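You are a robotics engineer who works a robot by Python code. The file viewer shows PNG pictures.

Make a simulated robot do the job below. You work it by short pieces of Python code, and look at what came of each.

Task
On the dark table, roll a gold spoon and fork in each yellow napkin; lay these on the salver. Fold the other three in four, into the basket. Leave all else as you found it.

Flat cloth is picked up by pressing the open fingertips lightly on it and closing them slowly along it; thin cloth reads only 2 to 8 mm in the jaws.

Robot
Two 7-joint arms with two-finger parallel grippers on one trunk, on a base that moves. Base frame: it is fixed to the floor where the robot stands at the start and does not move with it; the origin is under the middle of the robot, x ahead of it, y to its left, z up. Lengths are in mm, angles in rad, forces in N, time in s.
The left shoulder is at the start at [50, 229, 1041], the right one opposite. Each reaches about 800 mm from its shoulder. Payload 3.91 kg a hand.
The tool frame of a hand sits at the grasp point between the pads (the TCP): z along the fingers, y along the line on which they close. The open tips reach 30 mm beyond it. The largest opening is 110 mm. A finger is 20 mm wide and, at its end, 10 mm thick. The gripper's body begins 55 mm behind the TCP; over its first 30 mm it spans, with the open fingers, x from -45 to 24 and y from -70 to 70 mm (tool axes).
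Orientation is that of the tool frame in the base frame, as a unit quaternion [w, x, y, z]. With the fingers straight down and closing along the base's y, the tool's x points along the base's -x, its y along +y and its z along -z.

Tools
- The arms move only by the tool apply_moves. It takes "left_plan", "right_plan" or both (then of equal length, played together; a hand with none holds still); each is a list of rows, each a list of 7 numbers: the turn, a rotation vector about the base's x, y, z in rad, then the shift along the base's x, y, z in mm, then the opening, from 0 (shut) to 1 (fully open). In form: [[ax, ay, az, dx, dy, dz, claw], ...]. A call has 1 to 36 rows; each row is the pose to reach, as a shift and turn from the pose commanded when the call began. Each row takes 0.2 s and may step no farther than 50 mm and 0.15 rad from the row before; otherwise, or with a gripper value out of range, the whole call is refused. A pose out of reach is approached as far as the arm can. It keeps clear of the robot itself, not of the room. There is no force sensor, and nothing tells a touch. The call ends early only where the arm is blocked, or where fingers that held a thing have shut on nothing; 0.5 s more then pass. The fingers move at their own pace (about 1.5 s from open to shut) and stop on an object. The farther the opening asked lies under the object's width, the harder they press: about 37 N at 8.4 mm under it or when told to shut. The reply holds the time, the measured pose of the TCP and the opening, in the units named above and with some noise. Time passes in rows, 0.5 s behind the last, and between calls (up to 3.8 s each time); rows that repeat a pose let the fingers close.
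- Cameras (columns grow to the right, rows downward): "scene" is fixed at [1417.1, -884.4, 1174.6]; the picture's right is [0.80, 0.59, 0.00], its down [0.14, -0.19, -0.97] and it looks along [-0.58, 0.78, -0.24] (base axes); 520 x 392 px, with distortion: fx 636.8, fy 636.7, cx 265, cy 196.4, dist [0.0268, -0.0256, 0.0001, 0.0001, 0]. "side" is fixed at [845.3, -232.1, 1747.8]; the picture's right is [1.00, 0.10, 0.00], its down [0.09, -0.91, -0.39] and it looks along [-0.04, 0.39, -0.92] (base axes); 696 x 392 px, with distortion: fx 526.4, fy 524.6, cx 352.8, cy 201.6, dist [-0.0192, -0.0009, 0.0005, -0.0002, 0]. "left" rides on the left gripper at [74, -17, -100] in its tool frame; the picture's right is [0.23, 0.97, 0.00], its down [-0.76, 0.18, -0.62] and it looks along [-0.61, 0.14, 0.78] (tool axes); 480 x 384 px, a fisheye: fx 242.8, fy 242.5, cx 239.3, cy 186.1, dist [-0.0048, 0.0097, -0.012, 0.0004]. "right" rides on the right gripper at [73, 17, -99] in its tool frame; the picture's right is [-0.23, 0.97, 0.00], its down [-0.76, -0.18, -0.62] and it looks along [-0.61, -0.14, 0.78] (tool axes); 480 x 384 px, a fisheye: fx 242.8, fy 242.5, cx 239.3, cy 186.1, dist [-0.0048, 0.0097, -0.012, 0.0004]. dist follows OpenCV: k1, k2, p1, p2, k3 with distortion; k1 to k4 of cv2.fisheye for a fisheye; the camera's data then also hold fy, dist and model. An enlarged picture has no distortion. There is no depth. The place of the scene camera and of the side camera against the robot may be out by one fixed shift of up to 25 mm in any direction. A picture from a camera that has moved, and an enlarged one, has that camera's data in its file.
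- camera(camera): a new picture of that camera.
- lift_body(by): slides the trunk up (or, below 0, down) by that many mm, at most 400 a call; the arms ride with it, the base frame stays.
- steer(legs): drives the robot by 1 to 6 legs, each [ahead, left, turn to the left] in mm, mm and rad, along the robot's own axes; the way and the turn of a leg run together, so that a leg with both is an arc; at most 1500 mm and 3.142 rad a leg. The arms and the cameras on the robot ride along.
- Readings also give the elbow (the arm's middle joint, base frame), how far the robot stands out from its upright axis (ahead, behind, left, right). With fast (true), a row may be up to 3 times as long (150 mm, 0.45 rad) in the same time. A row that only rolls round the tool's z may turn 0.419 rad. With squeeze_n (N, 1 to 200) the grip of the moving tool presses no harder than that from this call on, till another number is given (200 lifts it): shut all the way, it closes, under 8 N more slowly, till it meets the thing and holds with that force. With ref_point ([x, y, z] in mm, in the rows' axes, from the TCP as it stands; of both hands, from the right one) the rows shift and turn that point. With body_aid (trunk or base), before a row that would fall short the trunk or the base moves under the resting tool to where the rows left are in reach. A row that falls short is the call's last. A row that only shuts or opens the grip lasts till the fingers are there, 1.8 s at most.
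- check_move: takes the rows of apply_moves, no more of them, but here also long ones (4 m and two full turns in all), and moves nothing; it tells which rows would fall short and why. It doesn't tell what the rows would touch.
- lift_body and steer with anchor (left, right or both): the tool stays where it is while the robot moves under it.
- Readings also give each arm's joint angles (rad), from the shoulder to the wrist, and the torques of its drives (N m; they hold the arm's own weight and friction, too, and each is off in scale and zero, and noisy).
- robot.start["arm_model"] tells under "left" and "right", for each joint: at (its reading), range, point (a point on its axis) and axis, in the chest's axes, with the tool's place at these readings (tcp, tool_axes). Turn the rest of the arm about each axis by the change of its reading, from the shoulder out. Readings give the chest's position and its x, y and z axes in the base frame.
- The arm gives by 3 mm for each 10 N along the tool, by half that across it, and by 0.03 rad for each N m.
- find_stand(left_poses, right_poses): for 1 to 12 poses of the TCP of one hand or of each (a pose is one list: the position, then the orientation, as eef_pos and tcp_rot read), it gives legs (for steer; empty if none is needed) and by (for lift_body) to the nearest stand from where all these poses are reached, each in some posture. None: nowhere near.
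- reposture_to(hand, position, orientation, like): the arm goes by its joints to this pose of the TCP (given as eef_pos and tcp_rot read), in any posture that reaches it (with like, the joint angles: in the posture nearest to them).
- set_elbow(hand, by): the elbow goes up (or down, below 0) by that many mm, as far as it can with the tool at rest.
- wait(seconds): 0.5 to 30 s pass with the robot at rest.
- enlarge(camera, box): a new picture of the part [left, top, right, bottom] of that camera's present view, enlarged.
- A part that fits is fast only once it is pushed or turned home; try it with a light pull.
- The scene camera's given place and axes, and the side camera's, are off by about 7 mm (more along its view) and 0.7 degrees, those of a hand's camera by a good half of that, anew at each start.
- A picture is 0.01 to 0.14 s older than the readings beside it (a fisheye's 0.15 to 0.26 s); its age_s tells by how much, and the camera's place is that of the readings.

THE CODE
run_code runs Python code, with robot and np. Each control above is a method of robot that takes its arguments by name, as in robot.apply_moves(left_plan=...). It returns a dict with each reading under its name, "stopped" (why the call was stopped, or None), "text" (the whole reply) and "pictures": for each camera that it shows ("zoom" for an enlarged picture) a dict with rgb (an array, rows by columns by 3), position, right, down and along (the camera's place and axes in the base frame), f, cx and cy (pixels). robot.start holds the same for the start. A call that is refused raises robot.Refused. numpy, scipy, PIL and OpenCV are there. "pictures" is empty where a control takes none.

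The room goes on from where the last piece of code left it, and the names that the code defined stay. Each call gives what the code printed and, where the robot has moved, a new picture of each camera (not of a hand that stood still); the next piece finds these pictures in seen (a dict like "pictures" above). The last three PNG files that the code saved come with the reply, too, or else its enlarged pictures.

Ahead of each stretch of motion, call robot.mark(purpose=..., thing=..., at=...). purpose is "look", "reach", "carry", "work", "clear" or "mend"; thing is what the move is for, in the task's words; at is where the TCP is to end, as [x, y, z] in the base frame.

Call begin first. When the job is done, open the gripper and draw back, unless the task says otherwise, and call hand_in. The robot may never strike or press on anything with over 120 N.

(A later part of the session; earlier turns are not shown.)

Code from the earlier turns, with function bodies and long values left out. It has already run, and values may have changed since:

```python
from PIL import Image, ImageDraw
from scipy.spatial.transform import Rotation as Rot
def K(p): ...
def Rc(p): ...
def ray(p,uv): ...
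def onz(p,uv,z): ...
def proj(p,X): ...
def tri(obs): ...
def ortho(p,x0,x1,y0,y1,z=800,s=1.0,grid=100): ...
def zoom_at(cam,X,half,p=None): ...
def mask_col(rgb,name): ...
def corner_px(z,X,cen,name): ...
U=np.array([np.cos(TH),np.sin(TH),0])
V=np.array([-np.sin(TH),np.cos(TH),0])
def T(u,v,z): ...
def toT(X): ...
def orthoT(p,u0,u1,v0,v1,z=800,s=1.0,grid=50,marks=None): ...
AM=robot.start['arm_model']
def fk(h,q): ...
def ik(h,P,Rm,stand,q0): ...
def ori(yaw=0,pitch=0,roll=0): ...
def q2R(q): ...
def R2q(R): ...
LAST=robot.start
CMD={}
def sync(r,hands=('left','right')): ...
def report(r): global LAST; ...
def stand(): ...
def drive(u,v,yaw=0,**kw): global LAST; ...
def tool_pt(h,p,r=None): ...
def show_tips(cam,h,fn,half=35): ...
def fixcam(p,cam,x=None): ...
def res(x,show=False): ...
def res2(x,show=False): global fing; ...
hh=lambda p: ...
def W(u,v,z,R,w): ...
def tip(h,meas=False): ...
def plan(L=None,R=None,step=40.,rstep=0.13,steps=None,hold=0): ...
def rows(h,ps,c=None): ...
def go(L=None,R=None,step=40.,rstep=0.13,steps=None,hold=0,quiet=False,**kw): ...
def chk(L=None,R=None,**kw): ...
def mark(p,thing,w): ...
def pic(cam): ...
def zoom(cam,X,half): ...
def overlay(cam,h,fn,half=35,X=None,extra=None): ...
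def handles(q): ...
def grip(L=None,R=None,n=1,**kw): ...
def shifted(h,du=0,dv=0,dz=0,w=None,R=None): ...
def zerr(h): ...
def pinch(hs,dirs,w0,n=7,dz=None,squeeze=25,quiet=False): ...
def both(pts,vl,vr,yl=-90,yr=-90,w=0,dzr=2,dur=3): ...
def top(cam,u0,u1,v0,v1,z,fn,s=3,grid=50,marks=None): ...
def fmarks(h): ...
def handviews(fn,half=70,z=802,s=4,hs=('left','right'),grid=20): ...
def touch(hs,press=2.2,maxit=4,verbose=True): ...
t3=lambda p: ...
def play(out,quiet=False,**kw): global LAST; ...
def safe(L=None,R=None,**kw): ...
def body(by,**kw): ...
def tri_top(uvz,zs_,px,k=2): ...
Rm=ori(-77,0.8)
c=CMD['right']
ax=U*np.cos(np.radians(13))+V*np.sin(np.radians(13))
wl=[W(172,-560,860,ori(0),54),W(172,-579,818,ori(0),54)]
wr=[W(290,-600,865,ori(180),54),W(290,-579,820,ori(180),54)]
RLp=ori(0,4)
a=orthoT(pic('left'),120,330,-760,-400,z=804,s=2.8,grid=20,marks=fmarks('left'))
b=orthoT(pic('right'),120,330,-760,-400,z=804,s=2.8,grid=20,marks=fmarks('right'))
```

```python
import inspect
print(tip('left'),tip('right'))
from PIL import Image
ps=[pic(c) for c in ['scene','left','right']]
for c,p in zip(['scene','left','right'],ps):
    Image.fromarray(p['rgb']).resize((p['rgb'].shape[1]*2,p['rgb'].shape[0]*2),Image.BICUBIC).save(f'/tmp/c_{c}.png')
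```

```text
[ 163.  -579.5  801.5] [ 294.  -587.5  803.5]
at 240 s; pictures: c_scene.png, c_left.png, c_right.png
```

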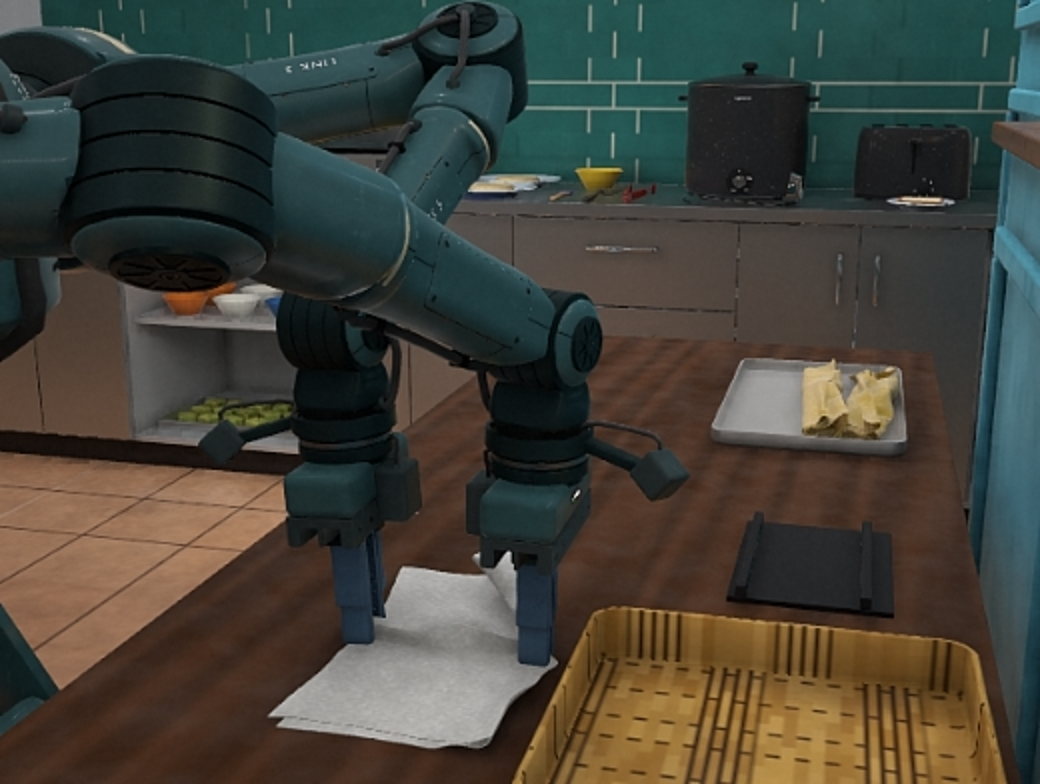

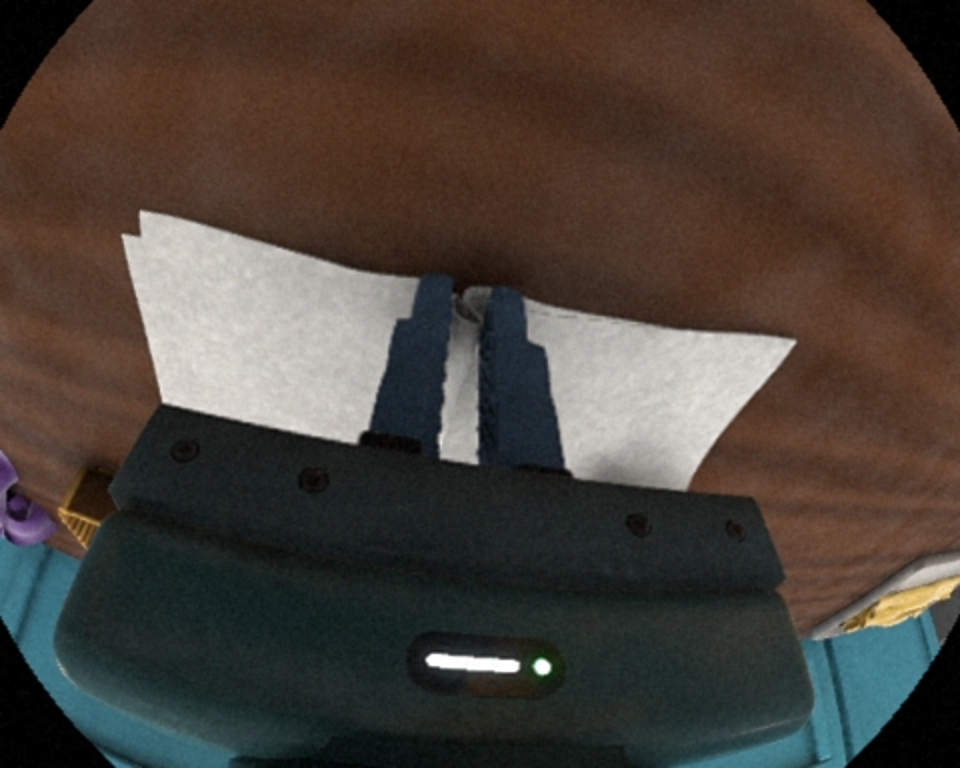

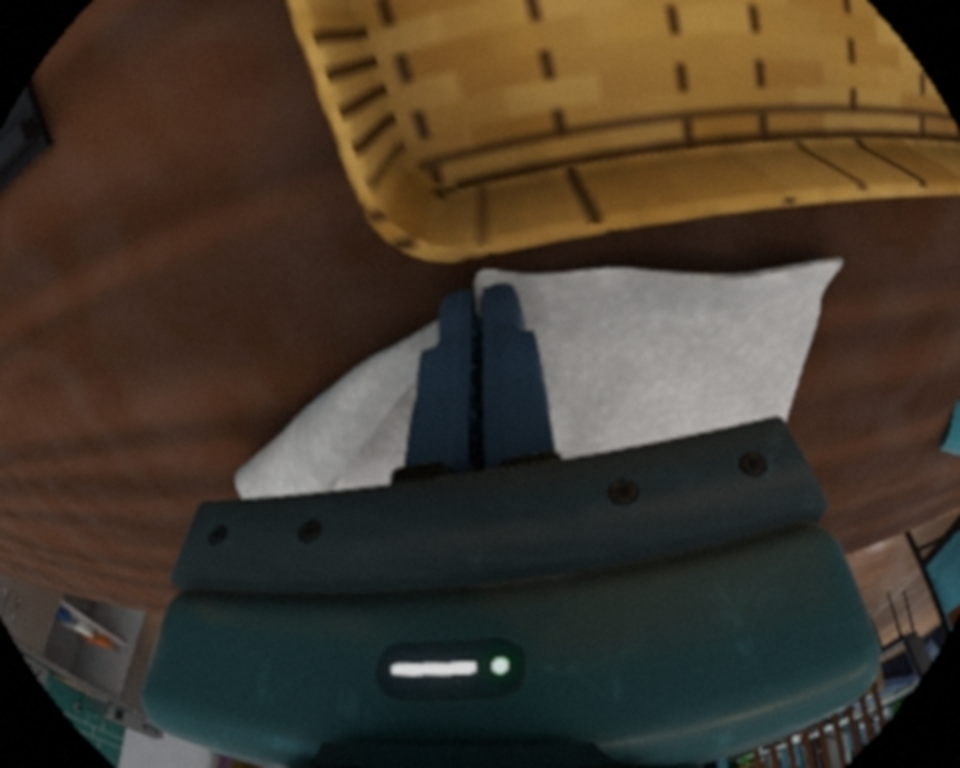

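```python
L=[shifted('left',dz=d) for d in (20,165)]; R=[shifted('right',dz=d) for d in (20,165)]
mark('work','white napkin',R[-1])
safe(L=L,R=R,steps=[10,22])
z=zoom('scene',T(230,-583,890),110); Image.fromarray(z['rgb']).save('/tmp/a.png')
```

```text
t=242.6 stopped=None
 left: T=[ 160.9 -579.7  997.2] err=[ 0.  -0.2  0.8] rerr=0.005 w=10.9 q=[ 2.2   0.62 -1.96  2.28  1.9  -1.25  1.52]
 right: T=[ 292.9 -587.6  999.3] err=[-1.1 -0.1  0.8] rerr=0.005 w=1.8 q=[ 1.94 -0.11 -1.85  1.21 -1.11  1.42  1.23]
at 243 s; pictures: scene, right, left, side, a.png
```

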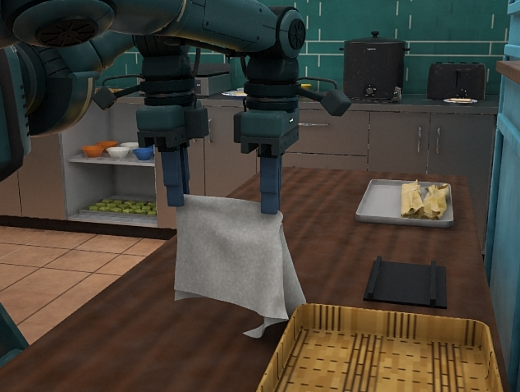

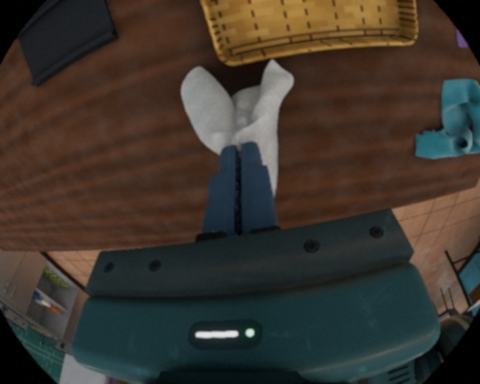

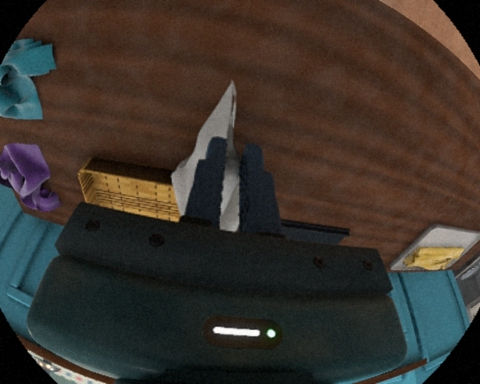

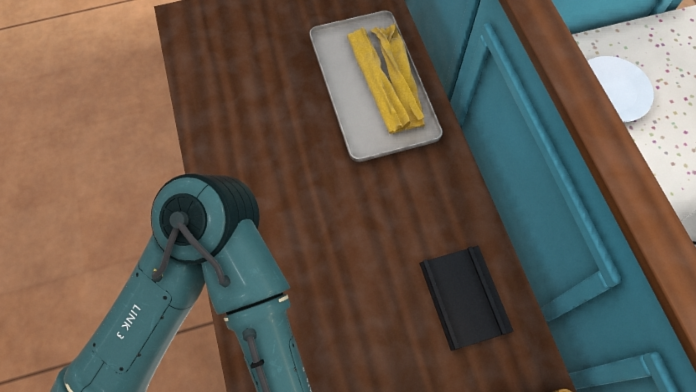

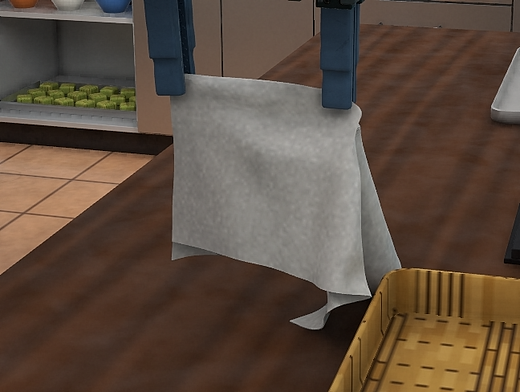

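```python
z=zoom('scene',T(290,-583,850),60); Image.fromarray(z['rgb']).resize((z['rgb'].shape[1]*2,z['rgb'].shape[0]*2),Image.LANCZOS).save('/tmp/a.png')
z=zoom('right',T(290,-583,880),75); Image.fromarray(z['rgb']).resize((z['rgb'].shape[1]*2,z['rgb'].shape[0]*2),Image.LANCZOS).save('/tmp/b.png')
z=zoom('left',T(160,-583,880),85); Image.fromarray(z['rgb']).resize((z['rgb'].shape[1]*2,z['rgb'].shape[0]*2),Image.LANCZOS).save('/tmp/c.png')
```

```text
at 244 s; pictures: a.png, b.png, c.png
```

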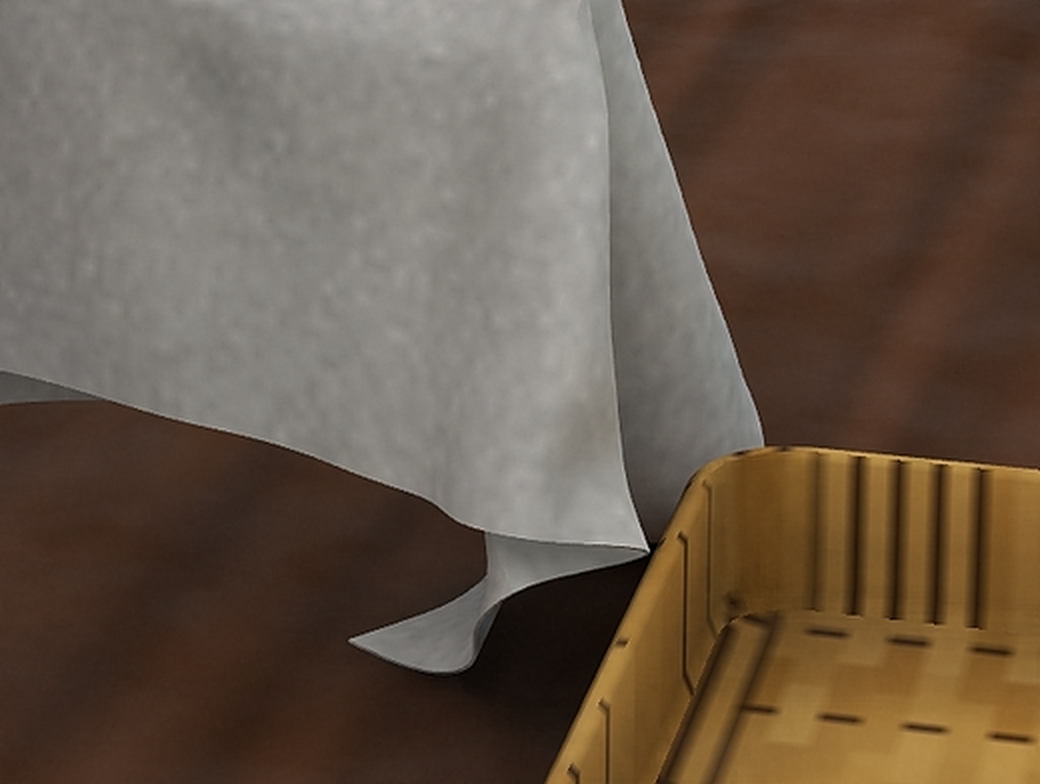

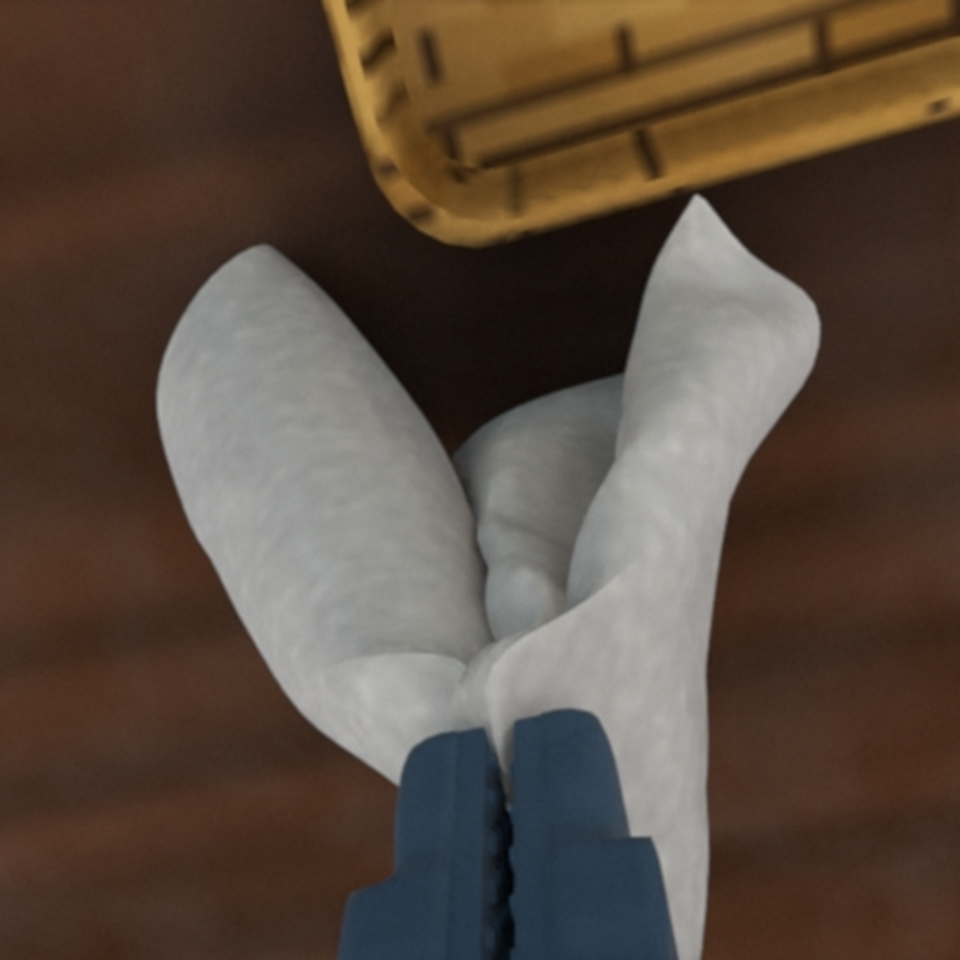

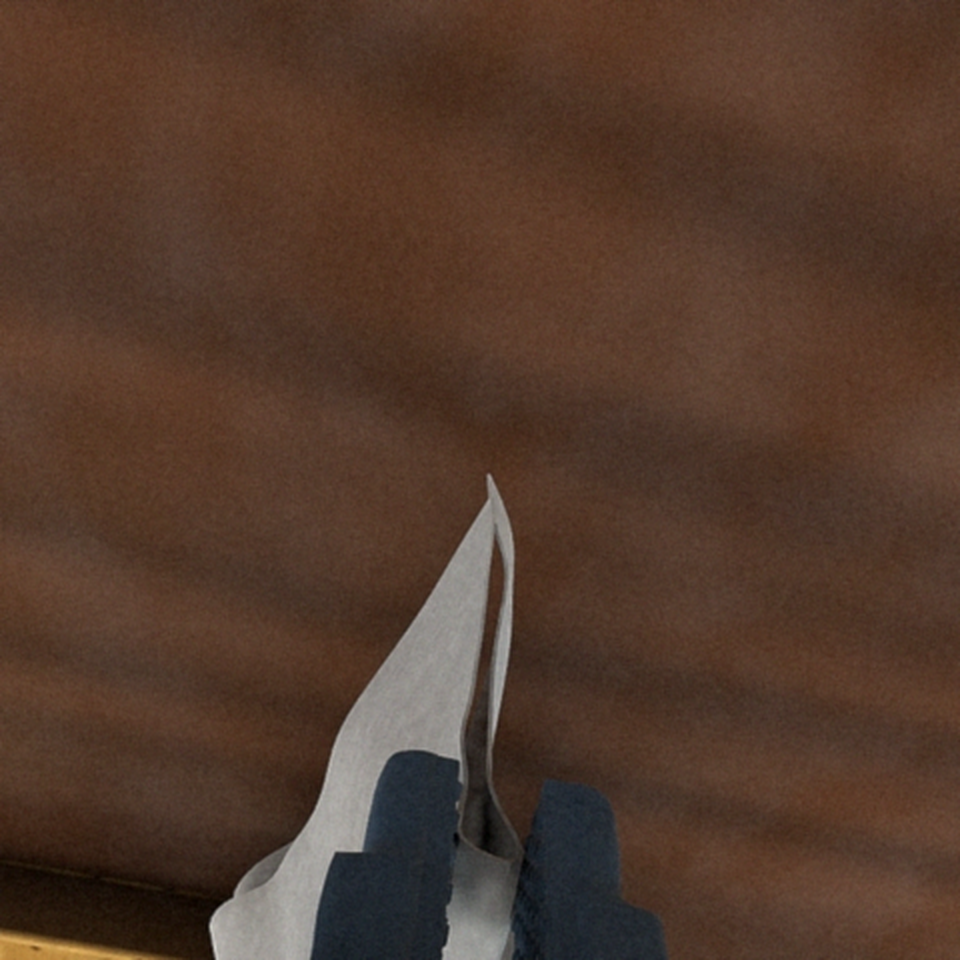

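```python
print(toT(np.zeros(3)), stand())
print(LAST['text'])
ps=pic('scene'); pl=pic('left')
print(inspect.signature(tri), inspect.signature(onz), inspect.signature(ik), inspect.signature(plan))
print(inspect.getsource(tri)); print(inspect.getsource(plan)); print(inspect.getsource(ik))
for c in ['left','right']:
    p=pic(c); Image.fromarray(p['rgb']).resize((1200,960),Image.BICUBIC).save(f'/tmp/c_{c}.png')
```

```text
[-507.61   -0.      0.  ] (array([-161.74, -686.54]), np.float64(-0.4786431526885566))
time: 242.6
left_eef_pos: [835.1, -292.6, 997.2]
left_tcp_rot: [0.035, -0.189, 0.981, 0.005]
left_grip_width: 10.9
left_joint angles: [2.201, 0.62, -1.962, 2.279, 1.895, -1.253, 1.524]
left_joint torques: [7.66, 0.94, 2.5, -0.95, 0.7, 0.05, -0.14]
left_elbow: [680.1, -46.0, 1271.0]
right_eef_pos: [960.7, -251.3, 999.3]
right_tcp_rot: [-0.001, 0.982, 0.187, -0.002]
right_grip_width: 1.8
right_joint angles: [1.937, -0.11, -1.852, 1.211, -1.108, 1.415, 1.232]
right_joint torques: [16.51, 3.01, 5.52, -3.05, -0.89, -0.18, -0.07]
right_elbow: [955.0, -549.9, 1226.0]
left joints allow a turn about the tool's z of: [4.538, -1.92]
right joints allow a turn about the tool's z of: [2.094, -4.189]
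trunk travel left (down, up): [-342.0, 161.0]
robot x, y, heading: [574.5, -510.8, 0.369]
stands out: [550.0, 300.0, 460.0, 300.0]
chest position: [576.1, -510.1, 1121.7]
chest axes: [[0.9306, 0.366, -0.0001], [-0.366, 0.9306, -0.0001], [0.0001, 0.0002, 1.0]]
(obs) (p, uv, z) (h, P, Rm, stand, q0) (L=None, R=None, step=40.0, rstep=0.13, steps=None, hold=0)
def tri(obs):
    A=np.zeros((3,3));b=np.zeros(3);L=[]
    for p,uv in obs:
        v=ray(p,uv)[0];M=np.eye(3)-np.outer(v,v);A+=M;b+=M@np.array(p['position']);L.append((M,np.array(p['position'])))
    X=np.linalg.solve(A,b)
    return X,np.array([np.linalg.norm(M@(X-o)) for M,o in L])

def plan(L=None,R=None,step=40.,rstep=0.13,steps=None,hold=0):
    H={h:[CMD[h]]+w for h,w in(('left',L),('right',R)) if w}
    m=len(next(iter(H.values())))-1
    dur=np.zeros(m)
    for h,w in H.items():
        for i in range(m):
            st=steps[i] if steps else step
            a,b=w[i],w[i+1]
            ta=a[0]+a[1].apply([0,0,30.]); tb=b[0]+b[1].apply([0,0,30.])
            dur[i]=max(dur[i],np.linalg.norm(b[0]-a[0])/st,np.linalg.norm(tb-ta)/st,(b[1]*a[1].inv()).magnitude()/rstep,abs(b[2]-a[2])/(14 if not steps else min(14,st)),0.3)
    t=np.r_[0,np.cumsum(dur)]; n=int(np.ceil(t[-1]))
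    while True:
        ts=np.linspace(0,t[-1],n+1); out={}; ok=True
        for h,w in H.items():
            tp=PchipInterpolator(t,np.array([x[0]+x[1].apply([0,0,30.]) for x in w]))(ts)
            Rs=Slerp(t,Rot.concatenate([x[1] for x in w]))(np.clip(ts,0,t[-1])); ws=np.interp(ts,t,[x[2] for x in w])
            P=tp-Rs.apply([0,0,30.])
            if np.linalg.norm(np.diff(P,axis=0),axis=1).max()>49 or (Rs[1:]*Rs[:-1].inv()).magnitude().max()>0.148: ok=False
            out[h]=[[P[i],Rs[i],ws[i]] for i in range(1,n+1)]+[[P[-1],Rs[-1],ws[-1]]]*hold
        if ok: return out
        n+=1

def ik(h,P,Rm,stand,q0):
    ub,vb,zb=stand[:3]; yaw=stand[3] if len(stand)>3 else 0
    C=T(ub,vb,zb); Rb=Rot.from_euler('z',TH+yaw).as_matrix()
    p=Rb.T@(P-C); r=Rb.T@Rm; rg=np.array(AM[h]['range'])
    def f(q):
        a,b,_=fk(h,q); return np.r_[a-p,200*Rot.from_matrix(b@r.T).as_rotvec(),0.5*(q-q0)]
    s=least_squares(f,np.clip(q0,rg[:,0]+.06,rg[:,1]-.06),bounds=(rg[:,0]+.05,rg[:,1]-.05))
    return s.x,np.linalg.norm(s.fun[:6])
at 244 s; pictures: c_left.png, c_right.png
```

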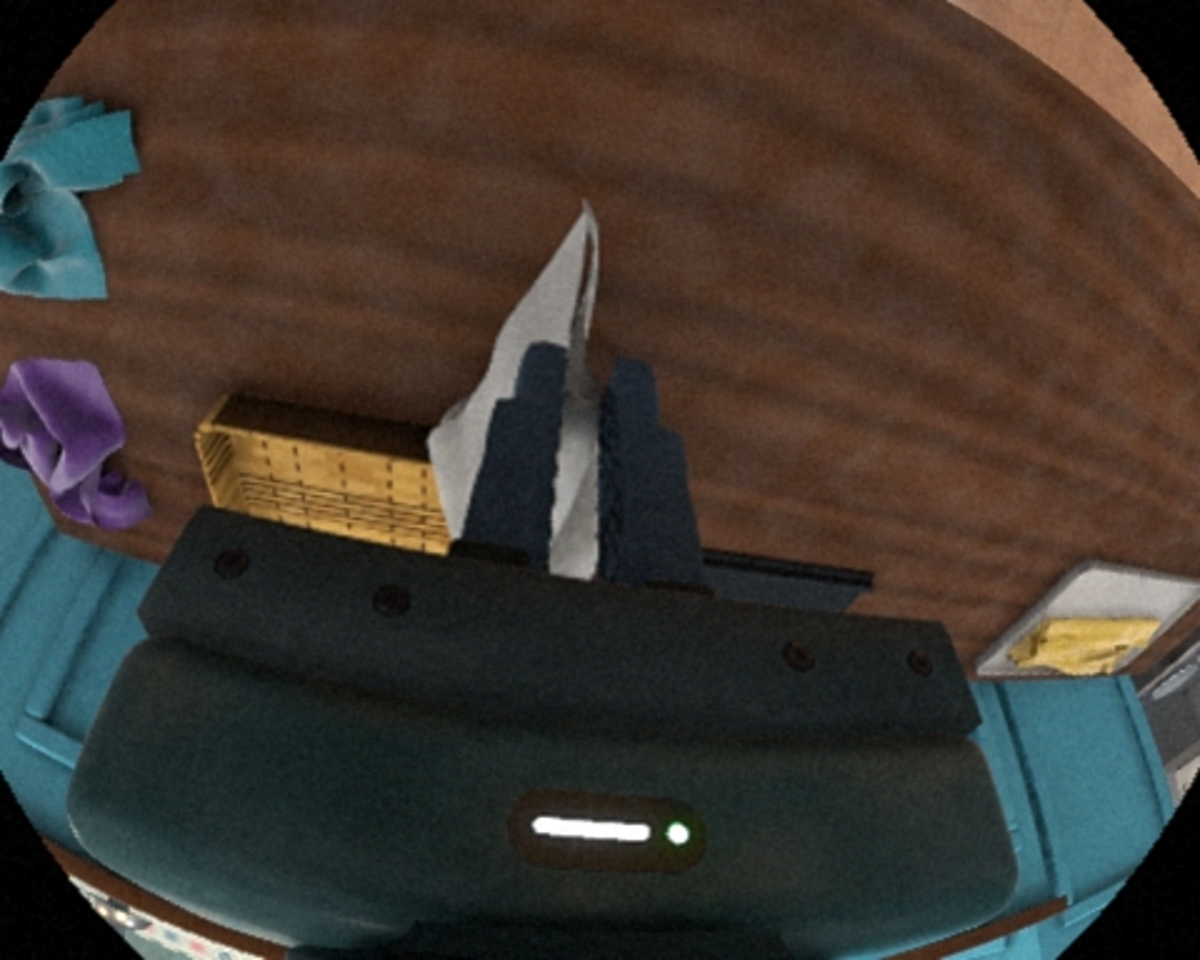

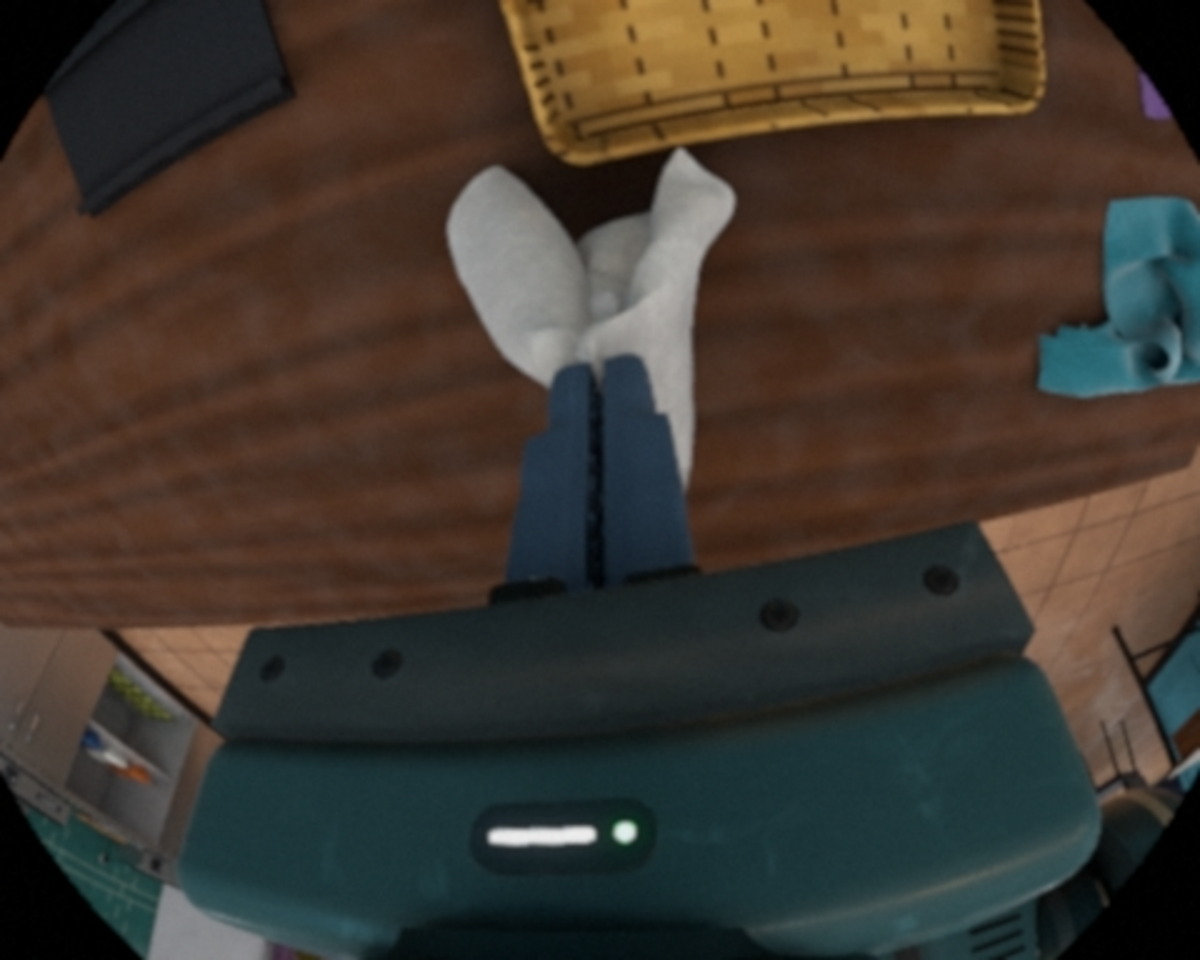

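```python
pr=pic('right'); pl=pic('left'); ps=pic('scene')
for uv in [(1115,630),(1100,735),(1120,722),(1190,610),(1135,682),(1050,560),(1020,630),(1060,690)]:
    print(uv,toT(np.array(onz(pr,np.array(uv)/2.5,0)).reshape(-1)[:3]).round())
X,e=tri([(pl,(587/2.5,200/2.5)),(ps,(175,300))]); print(toT(X),e)
X,e=tri([(pl,(587/2.5,212/2.5)),(ps,(175,290))]); print(toT(X),e)
X,e=tri([(pr,(680/2.5,148/2.5)),(ps,(289,319))]); print(toT(X),e)
z=fixcam(robot.enlarge(camera='right',box=[380,170,480,384])['pictures']['zoom'],'right'); Image.fromarray(z['rgb']).save('/tmp/a.png')
# reach study for the edge grasp
qL=np.array(LAST['left_joint angles']); qR=np.array(LAST['right_joint angles'])
print(AM['left']['range'],AM['right']['range'])
for ub in(-380,-430,-480):
  for zb in (1041,1121):
    for h,q,y,v in(('left',qL,-90,-625),('right',qR,90,-751)):
        w=W(-8,v,800,ori(y,78),40); qq,e=ik(h,w[0],w[1].as_matrix(),(ub,-688,zb),q); print(ub,zb,h,qq.round(2),round(e,1))
```

```text
(1115, 630) [-2023. -2562.     0.]
(1100, 735) [-3775. -3389.     0.]
(1120, 722) [-3667. -3535.     0.]
(1190, 610) [-2184. -3273.     0.]
(1135, 682) [-2908. -3231.     0.]
(1050, 560) [-1262. -1844.     0.]
(1020, 630) [-1696. -1854.     0.]
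(1060, 690) [-2515. -2420.     0.]
[ 155.95 -586.25  830.4 ] [0.65 0.65]
[ 156.49 -585.62  845.17] [0.96 0.96]
[ 328.5  -630.6   842.22] [1.51 1.51]
[[-1.15192, 2.96706], [-0.40143, 2.56563], [-2.56563, 2.56563], [0.03491, 2.51327], [-2.86234, 2.86234], [-2.00713, 2.00713], [-3.00197, 3.00197]] [[-1.15192, 2.96706], [-0.40143, 2.56563], [-2.56563, 2.56563], [0.03491, 2.51327], [-2.86234, 2.86234], [-2.00713, 2.00713], [-3.00197, 3.00197]]
-380 1041 left [ 1.86 -0.35 -2.52  2.34  0.65 -1.96  1.41] 16.1
-380 1041 right [ 1.1   0.53 -1.46  2.46 -2.81  1.87  2.95] 123.3
-380 1121 left [ 0.9   0.37 -2.12  2.1  -0.63 -1.96  0.35] 0.0
-380 1121 right [ 1.02  0.58 -1.56  2.32 -2.81  1.65  2.95] 151.3
-430 1041 left [ 1.21  0.38 -2.07  2.25 -0.34 -1.96  0.36] 0.0
-430 1041 right [ 1.15  0.58 -1.48  2.35 -2.81  1.71  2.95] 113.0
-430 1121 left [ 1.28  0.17 -2.4   2.02 -0.19 -1.96  0.75] 0.0
-430 1121 right [ 1.07  0.58 -1.57  2.19 -2.81  1.52  2.95] 139.4
-480 1041 left [ 1.76  0.   -2.52  2.13  0.23 -1.8   1.04] 0.0
-480 1041 right [ 1.2   0.58 -1.51  2.2  -2.81  1.57  2.95] 103.8
-480 1121 left [ 1.46  0.06 -2.52  1.92  0.   -1.81  0.94] 0.0
-480 1121 right [ 1.12  0.56 -1.59  2.04 -2.81  1.4   2.95] 128.5
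at 244 s; pictures: a.png
```

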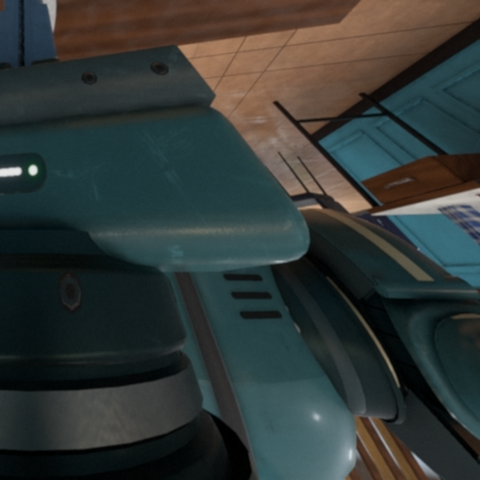

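```python
def oriE(h,pitch,splay):
    s=1 if h=='left' else -1
    return Rot.from_euler('z',-s*splay,degrees=True)*ori(-90*s,pitch)
def pose(w):
    q=w[1].as_quat(); return [float(x) for x in w[0]]+[float(q[3]),float(q[0]),float(q[1]),float(q[2])]
for pitch,splay in((65,0),(65,15),(60,20),(55,20)):
    wl=W(-6,-625,801,oriE('left',pitch,splay),40); wr=W(-6,-751,801,oriE('right',pitch,splay),40)
    r=robot.find_stand(left_poses=[pose(wl)],right_poses=[pose(wr)]); print(pitch,splay,r['text'][:300])
    for ub in(-340,-400,-450):
        for h,w in(('left',wl),('right',wr)):
            qq,e=ik(h,w[0],w[1].as_matrix(),(ub,-688,1121),np.array([1.5,0.3,-2.0,2.1,0.3,-1.5,0.5])); print('  ',ub,h,qq.round(2),round(e,1))
print(proj(ps,[T(-28,v,802) for v in(-760,-700,-620,-500)]))
```

```text
65 0 legs: [[-225.0, 0.0, 0.0]]
by: 0.0
   -340 left [ 0.79  0.43 -1.96  2.27 -0.53 -1.96  0.19] 0.0
   -340 right [ 0.78  0.43 -1.96  2.27 -0.53 -1.96  0.19] 0.0
   -400 left [ 1.3   0.25 -2.28  2.19 -0.04 -1.89  0.67] 0.0
   -400 right [ 1.3   0.25 -2.28  2.19 -0.04 -1.89  0.67] 0.0
   -450 left [ 1.35  0.3  -2.24  2.09 -0.01 -1.72  0.63] 0.0
   -450 right [ 1.35  0.3  -2.24  2.09 -0.01 -1.72  0.63] 0.0
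65 15 legs: [[-225.0, 0.0, 0.0]]
by: 0.0
   -340 left [ 1.29  0.29 -2.47  2.36 -0.31 -1.87  0.62] 0.0
   -340 right [ 1.29  0.29 -2.47  2.36 -0.31 -1.87  0.62] 0.0
   -400 left [ 1.38  0.39 -2.4   2.26 -0.26 -1.63  0.59] 0.0
   -400 right [ 1.38  0.39 -2.4   2.26 -0.26 -1.63  0.59] 0.0
   -450 left [ 1.42  0.44 -2.34  2.15 -0.22 -1.44  0.57] 0.0
   -450 right [ 1.42  0.44 -2.34  2.15 -0.22 -1.44  0.57] 0.0
60 20 legs: [[-225.0, 0.0, 0.0]]
by: 0.0
   -340 left [ 1.36  0.37 -2.46  2.41 -0.28 -1.7   0.56] 0.0
   -340 right [ 1.36  0.37 -2.46  2.41 -0.28 -1.7   0.56] 0.0
   -400 left [ 1.44  0.47 -2.38  2.3  -0.22 -1.45  0.52] 0.0
   -400 right [ 1.44  0.47 -2.38  2.3  -0.22 -1.45  0.52] 0.0
   -450 left [ 1.47  0.52 -2.32  2.18 -0.16 -1.27  0.48] 0.0
   -450 right [ 1.47  0.52 -2.32  2.18 -0.16 -1.27  0.48] 0.0
55 20 legs: [[-225.0, 0.0, 0.0]]
by: 0.0
   -340 left [ 1.39  0.4  -2.41  2.44 -0.16 -1.62  0.53] 0.0
   -340 right [ 1.39  0.4  -2.41  2.44 -0.16 -1.63  0.53] 0.0
   -400 left [ 1.47  0.49 -2.33  2.32 -0.08 -1.38  0.47] 0.0
   -400 right [ 1.47  0.49 -2.33  2.32 -0.08 -1.38  0.47] 0.0
   -450 left [ 1.51  0.53 -2.28  2.19 -0.02 -1.21  0.42] 0.0
   -450 right [ 1.51  0.53 -2.28  2.19 -0.02 -1.21  0.42] 0.0
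[[-21.92 362.04]
 [  9.6  339.75]
 [ 45.48 314.38]
 [ 89.26 283.42]]
at 244 s; pictures: scene, side
```

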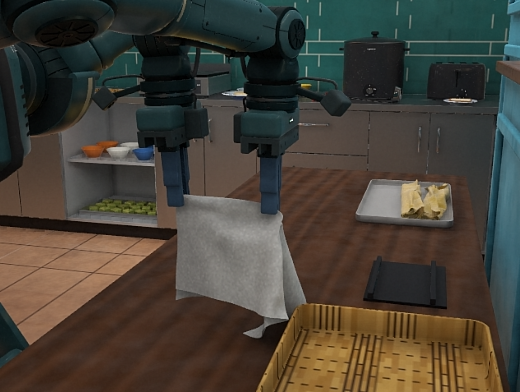

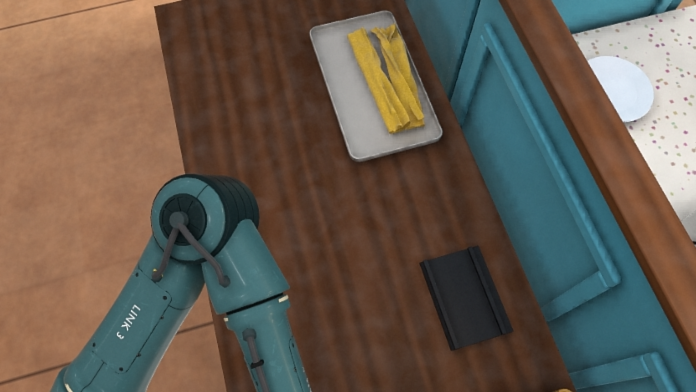

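```python
robot.mark(purpose='mend',thing='white napkin',at=[float(x) for x in T(-20,-600,997)])
drive(-392,-686)
print(tip('left'),tip('right'))
z=zoom('scene',T(0,-583,890),130); Image.fromarray(z['rgb']).save('/tmp/a.png')
```

```text
t=246.2 stopped=None
 left: T=[ -68.7 -578.   995.9] err=[0. 0. 0.] rerr=0.000 w=10.9 q=[ 2.2   0.62 -1.96  2.28  1.89 -1.25  1.52]
 right: T=[  63.5 -585.   998.8] err=[0. 0. 0.] rerr=0.000 w=1.8 q=[ 1.94 -0.11 -1.85  1.21 -1.11  1.42  1.23]
stand (array([-391.35, -688.05]), np.float64(0.15161042195534952))
[ -66.57 -578.08  965.97] [  63.42 -584.92  968.8 ]
at 246 s; pictures: scene, right, left, side, a.png
```

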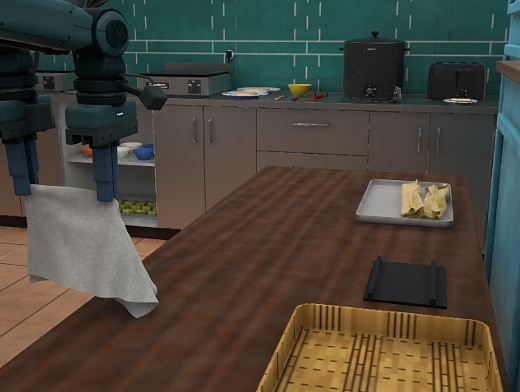

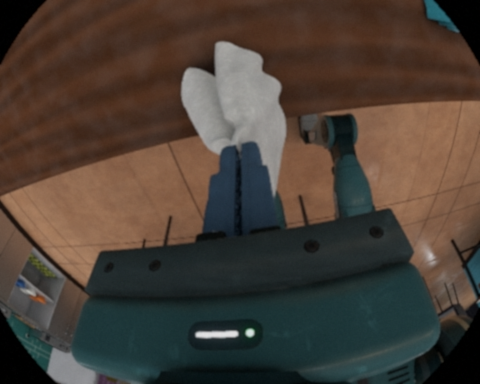

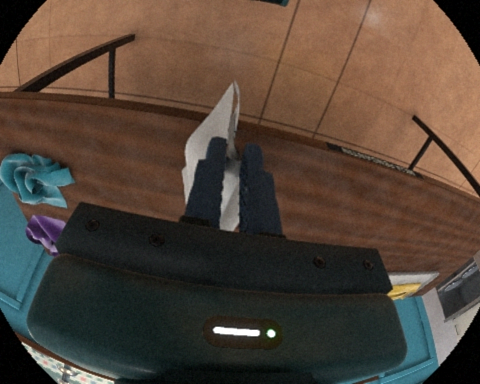

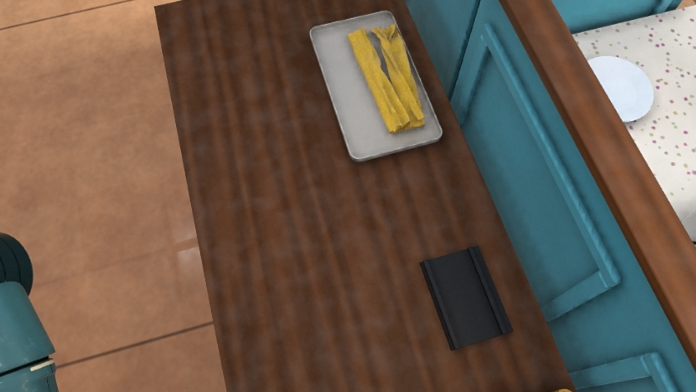

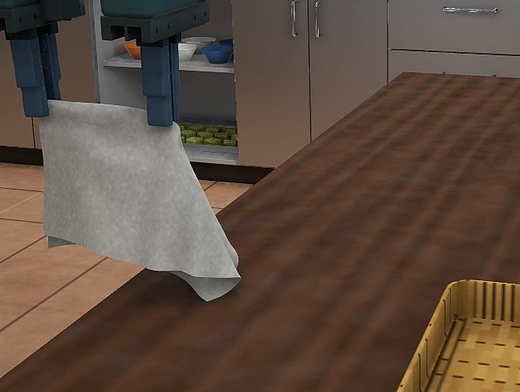

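```python
def drawT(cam,lines,fn=None,X=None,half=None,s=2,p=None):
    if p is None: p=pic(cam) if X is None else zoom(cam,X,half)
    im=Image.fromarray(p['rgb']).resize((p['rgb'].shape[1]*s,p['rgb'].shape[0]*s),Image.LANCZOS); d=ImageDraw.Draw(im)
    for P in lines:
        d.line([tuple(x) for x in (proj(p,[T(*q) for q in P])+.5)*s],fill=(0,255,0))
    if fn: im.save(fn)
    return im
edge=[[(0,v,800) for v in np.arange(v0,v0+41,10)] for v0 in np.arange(-900,-300,80)]
drawT('left',edge,'/tmp/a.png',T(0,-600,800),120); drawT('right',edge,'/tmp/b.png',T(0,-600,800),120); drawT('scene',edge,'/tmp/c.png',T(0,-560,830),110)
def layv(vs,zs,rolls):
    L=[W(-21,v,z,ori(0,4,r),0) for v,z,r in zip(vs,zs,rolls)]; R=[W(109,v-6,z+1,ori(180,0,r),0) for v,z,r in zip(vs,zs,rolls)]
    return L,R
L,R=layv([-580,-604,-665,-738],[968,934,868,816],[0,10,24,33]); chk(L=L,R=R,step=25)
```

```text
12 rows: every row is in reach
at 247 s; pictures: scene, side, a.png, b.png, c.png
```

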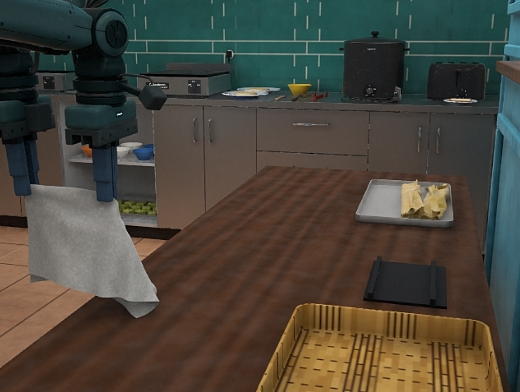

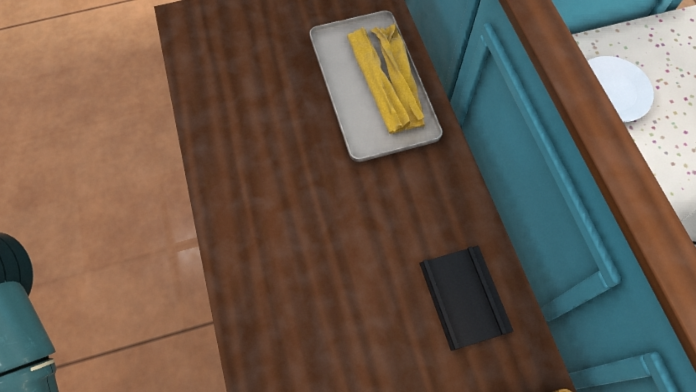

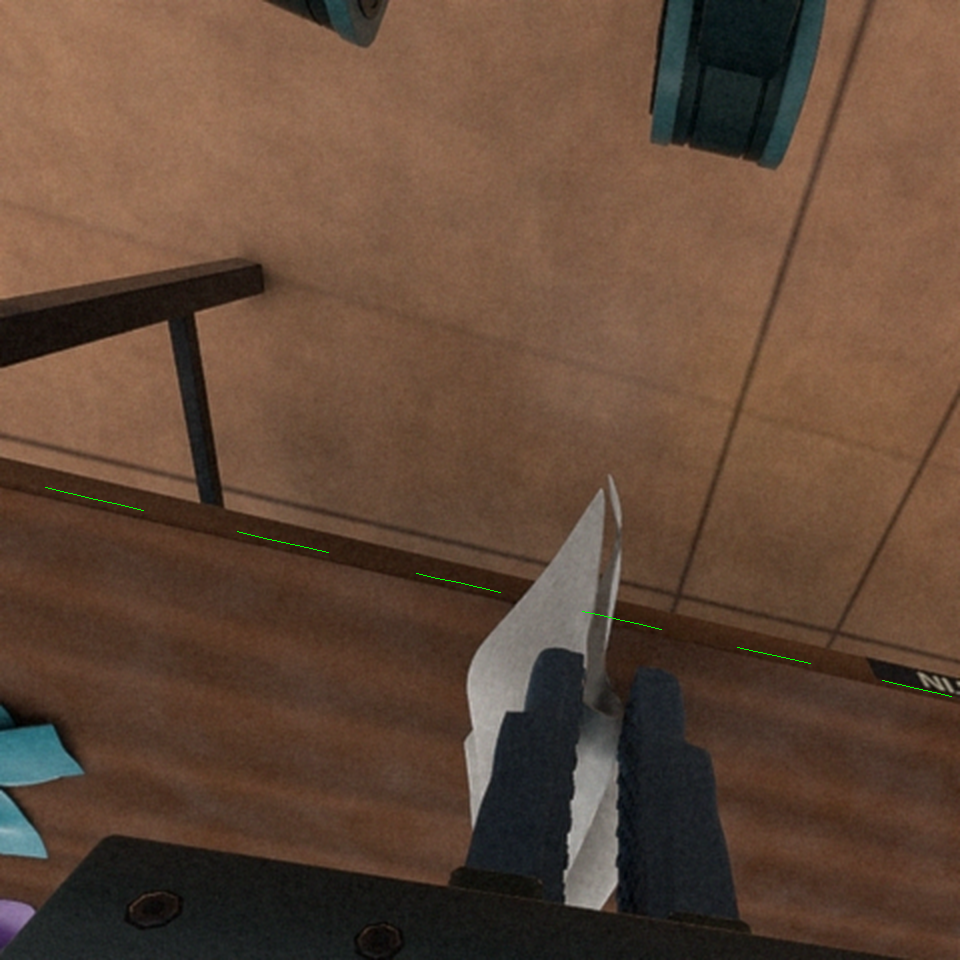

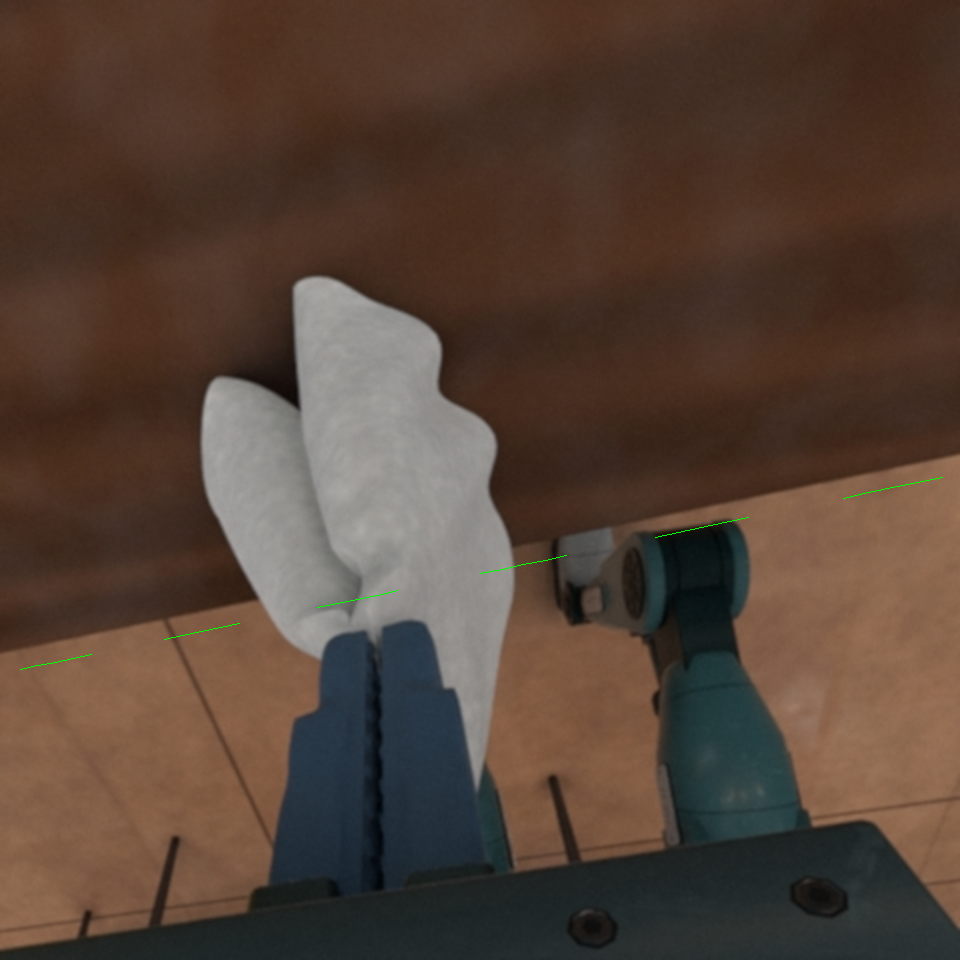

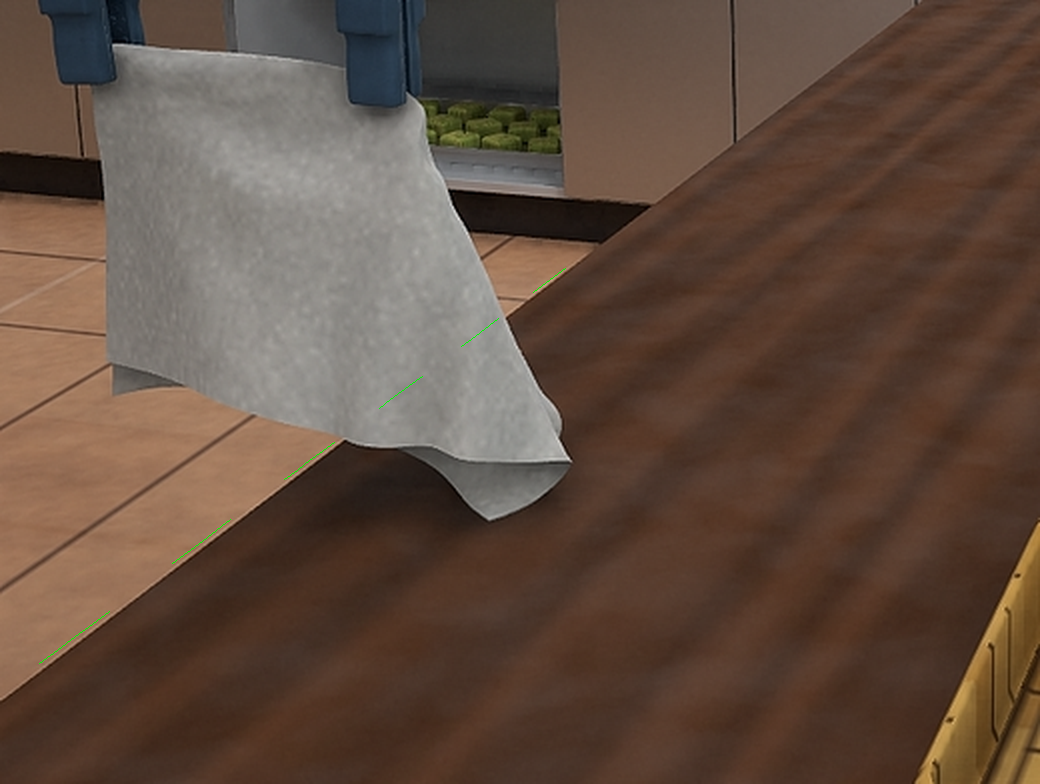

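```python
def layv(vs,zs,rolls):
    L=[W(-19,v,z,ori(0,4,r),0) for v,z,r in zip(vs,zs,rolls)]; R=[W(111,v-6,z+1,ori(180,0,r),0) for v,z,r in zip(vs,zs,rolls)]
    return L,R
L,R=layv([-580,-604,-665,-738],[968,934,868,816],[0,10,24,33])
mark('mend','white napkin',R[-1])
safe(L=L,R=R,step=22)
drawT('scene',[],'/tmp/a.png',T(40,-640,810),100)
handviews('/tmp/b.png',half=110,s=3)
```

```text
t=250.4 stopped=None
 left: T=[ -21.2 -753.5  841.6] err=[-0.1  0.8  0.5] rerr=0.005 w=10.9 q=[ 1.62 -0.37 -2.05  1.25  1.71 -1.69  1.56]
 right: T=[ 110.2 -760.3  842.3] err=[-0.8  0.   0.1] rerr=0.003 w=1.8 q=[ 1.48  0.63 -1.82  1.53 -1.18  0.84  0.7 ]
at 251 s; pictures: scene, right, left, side, a.png, b.png
```

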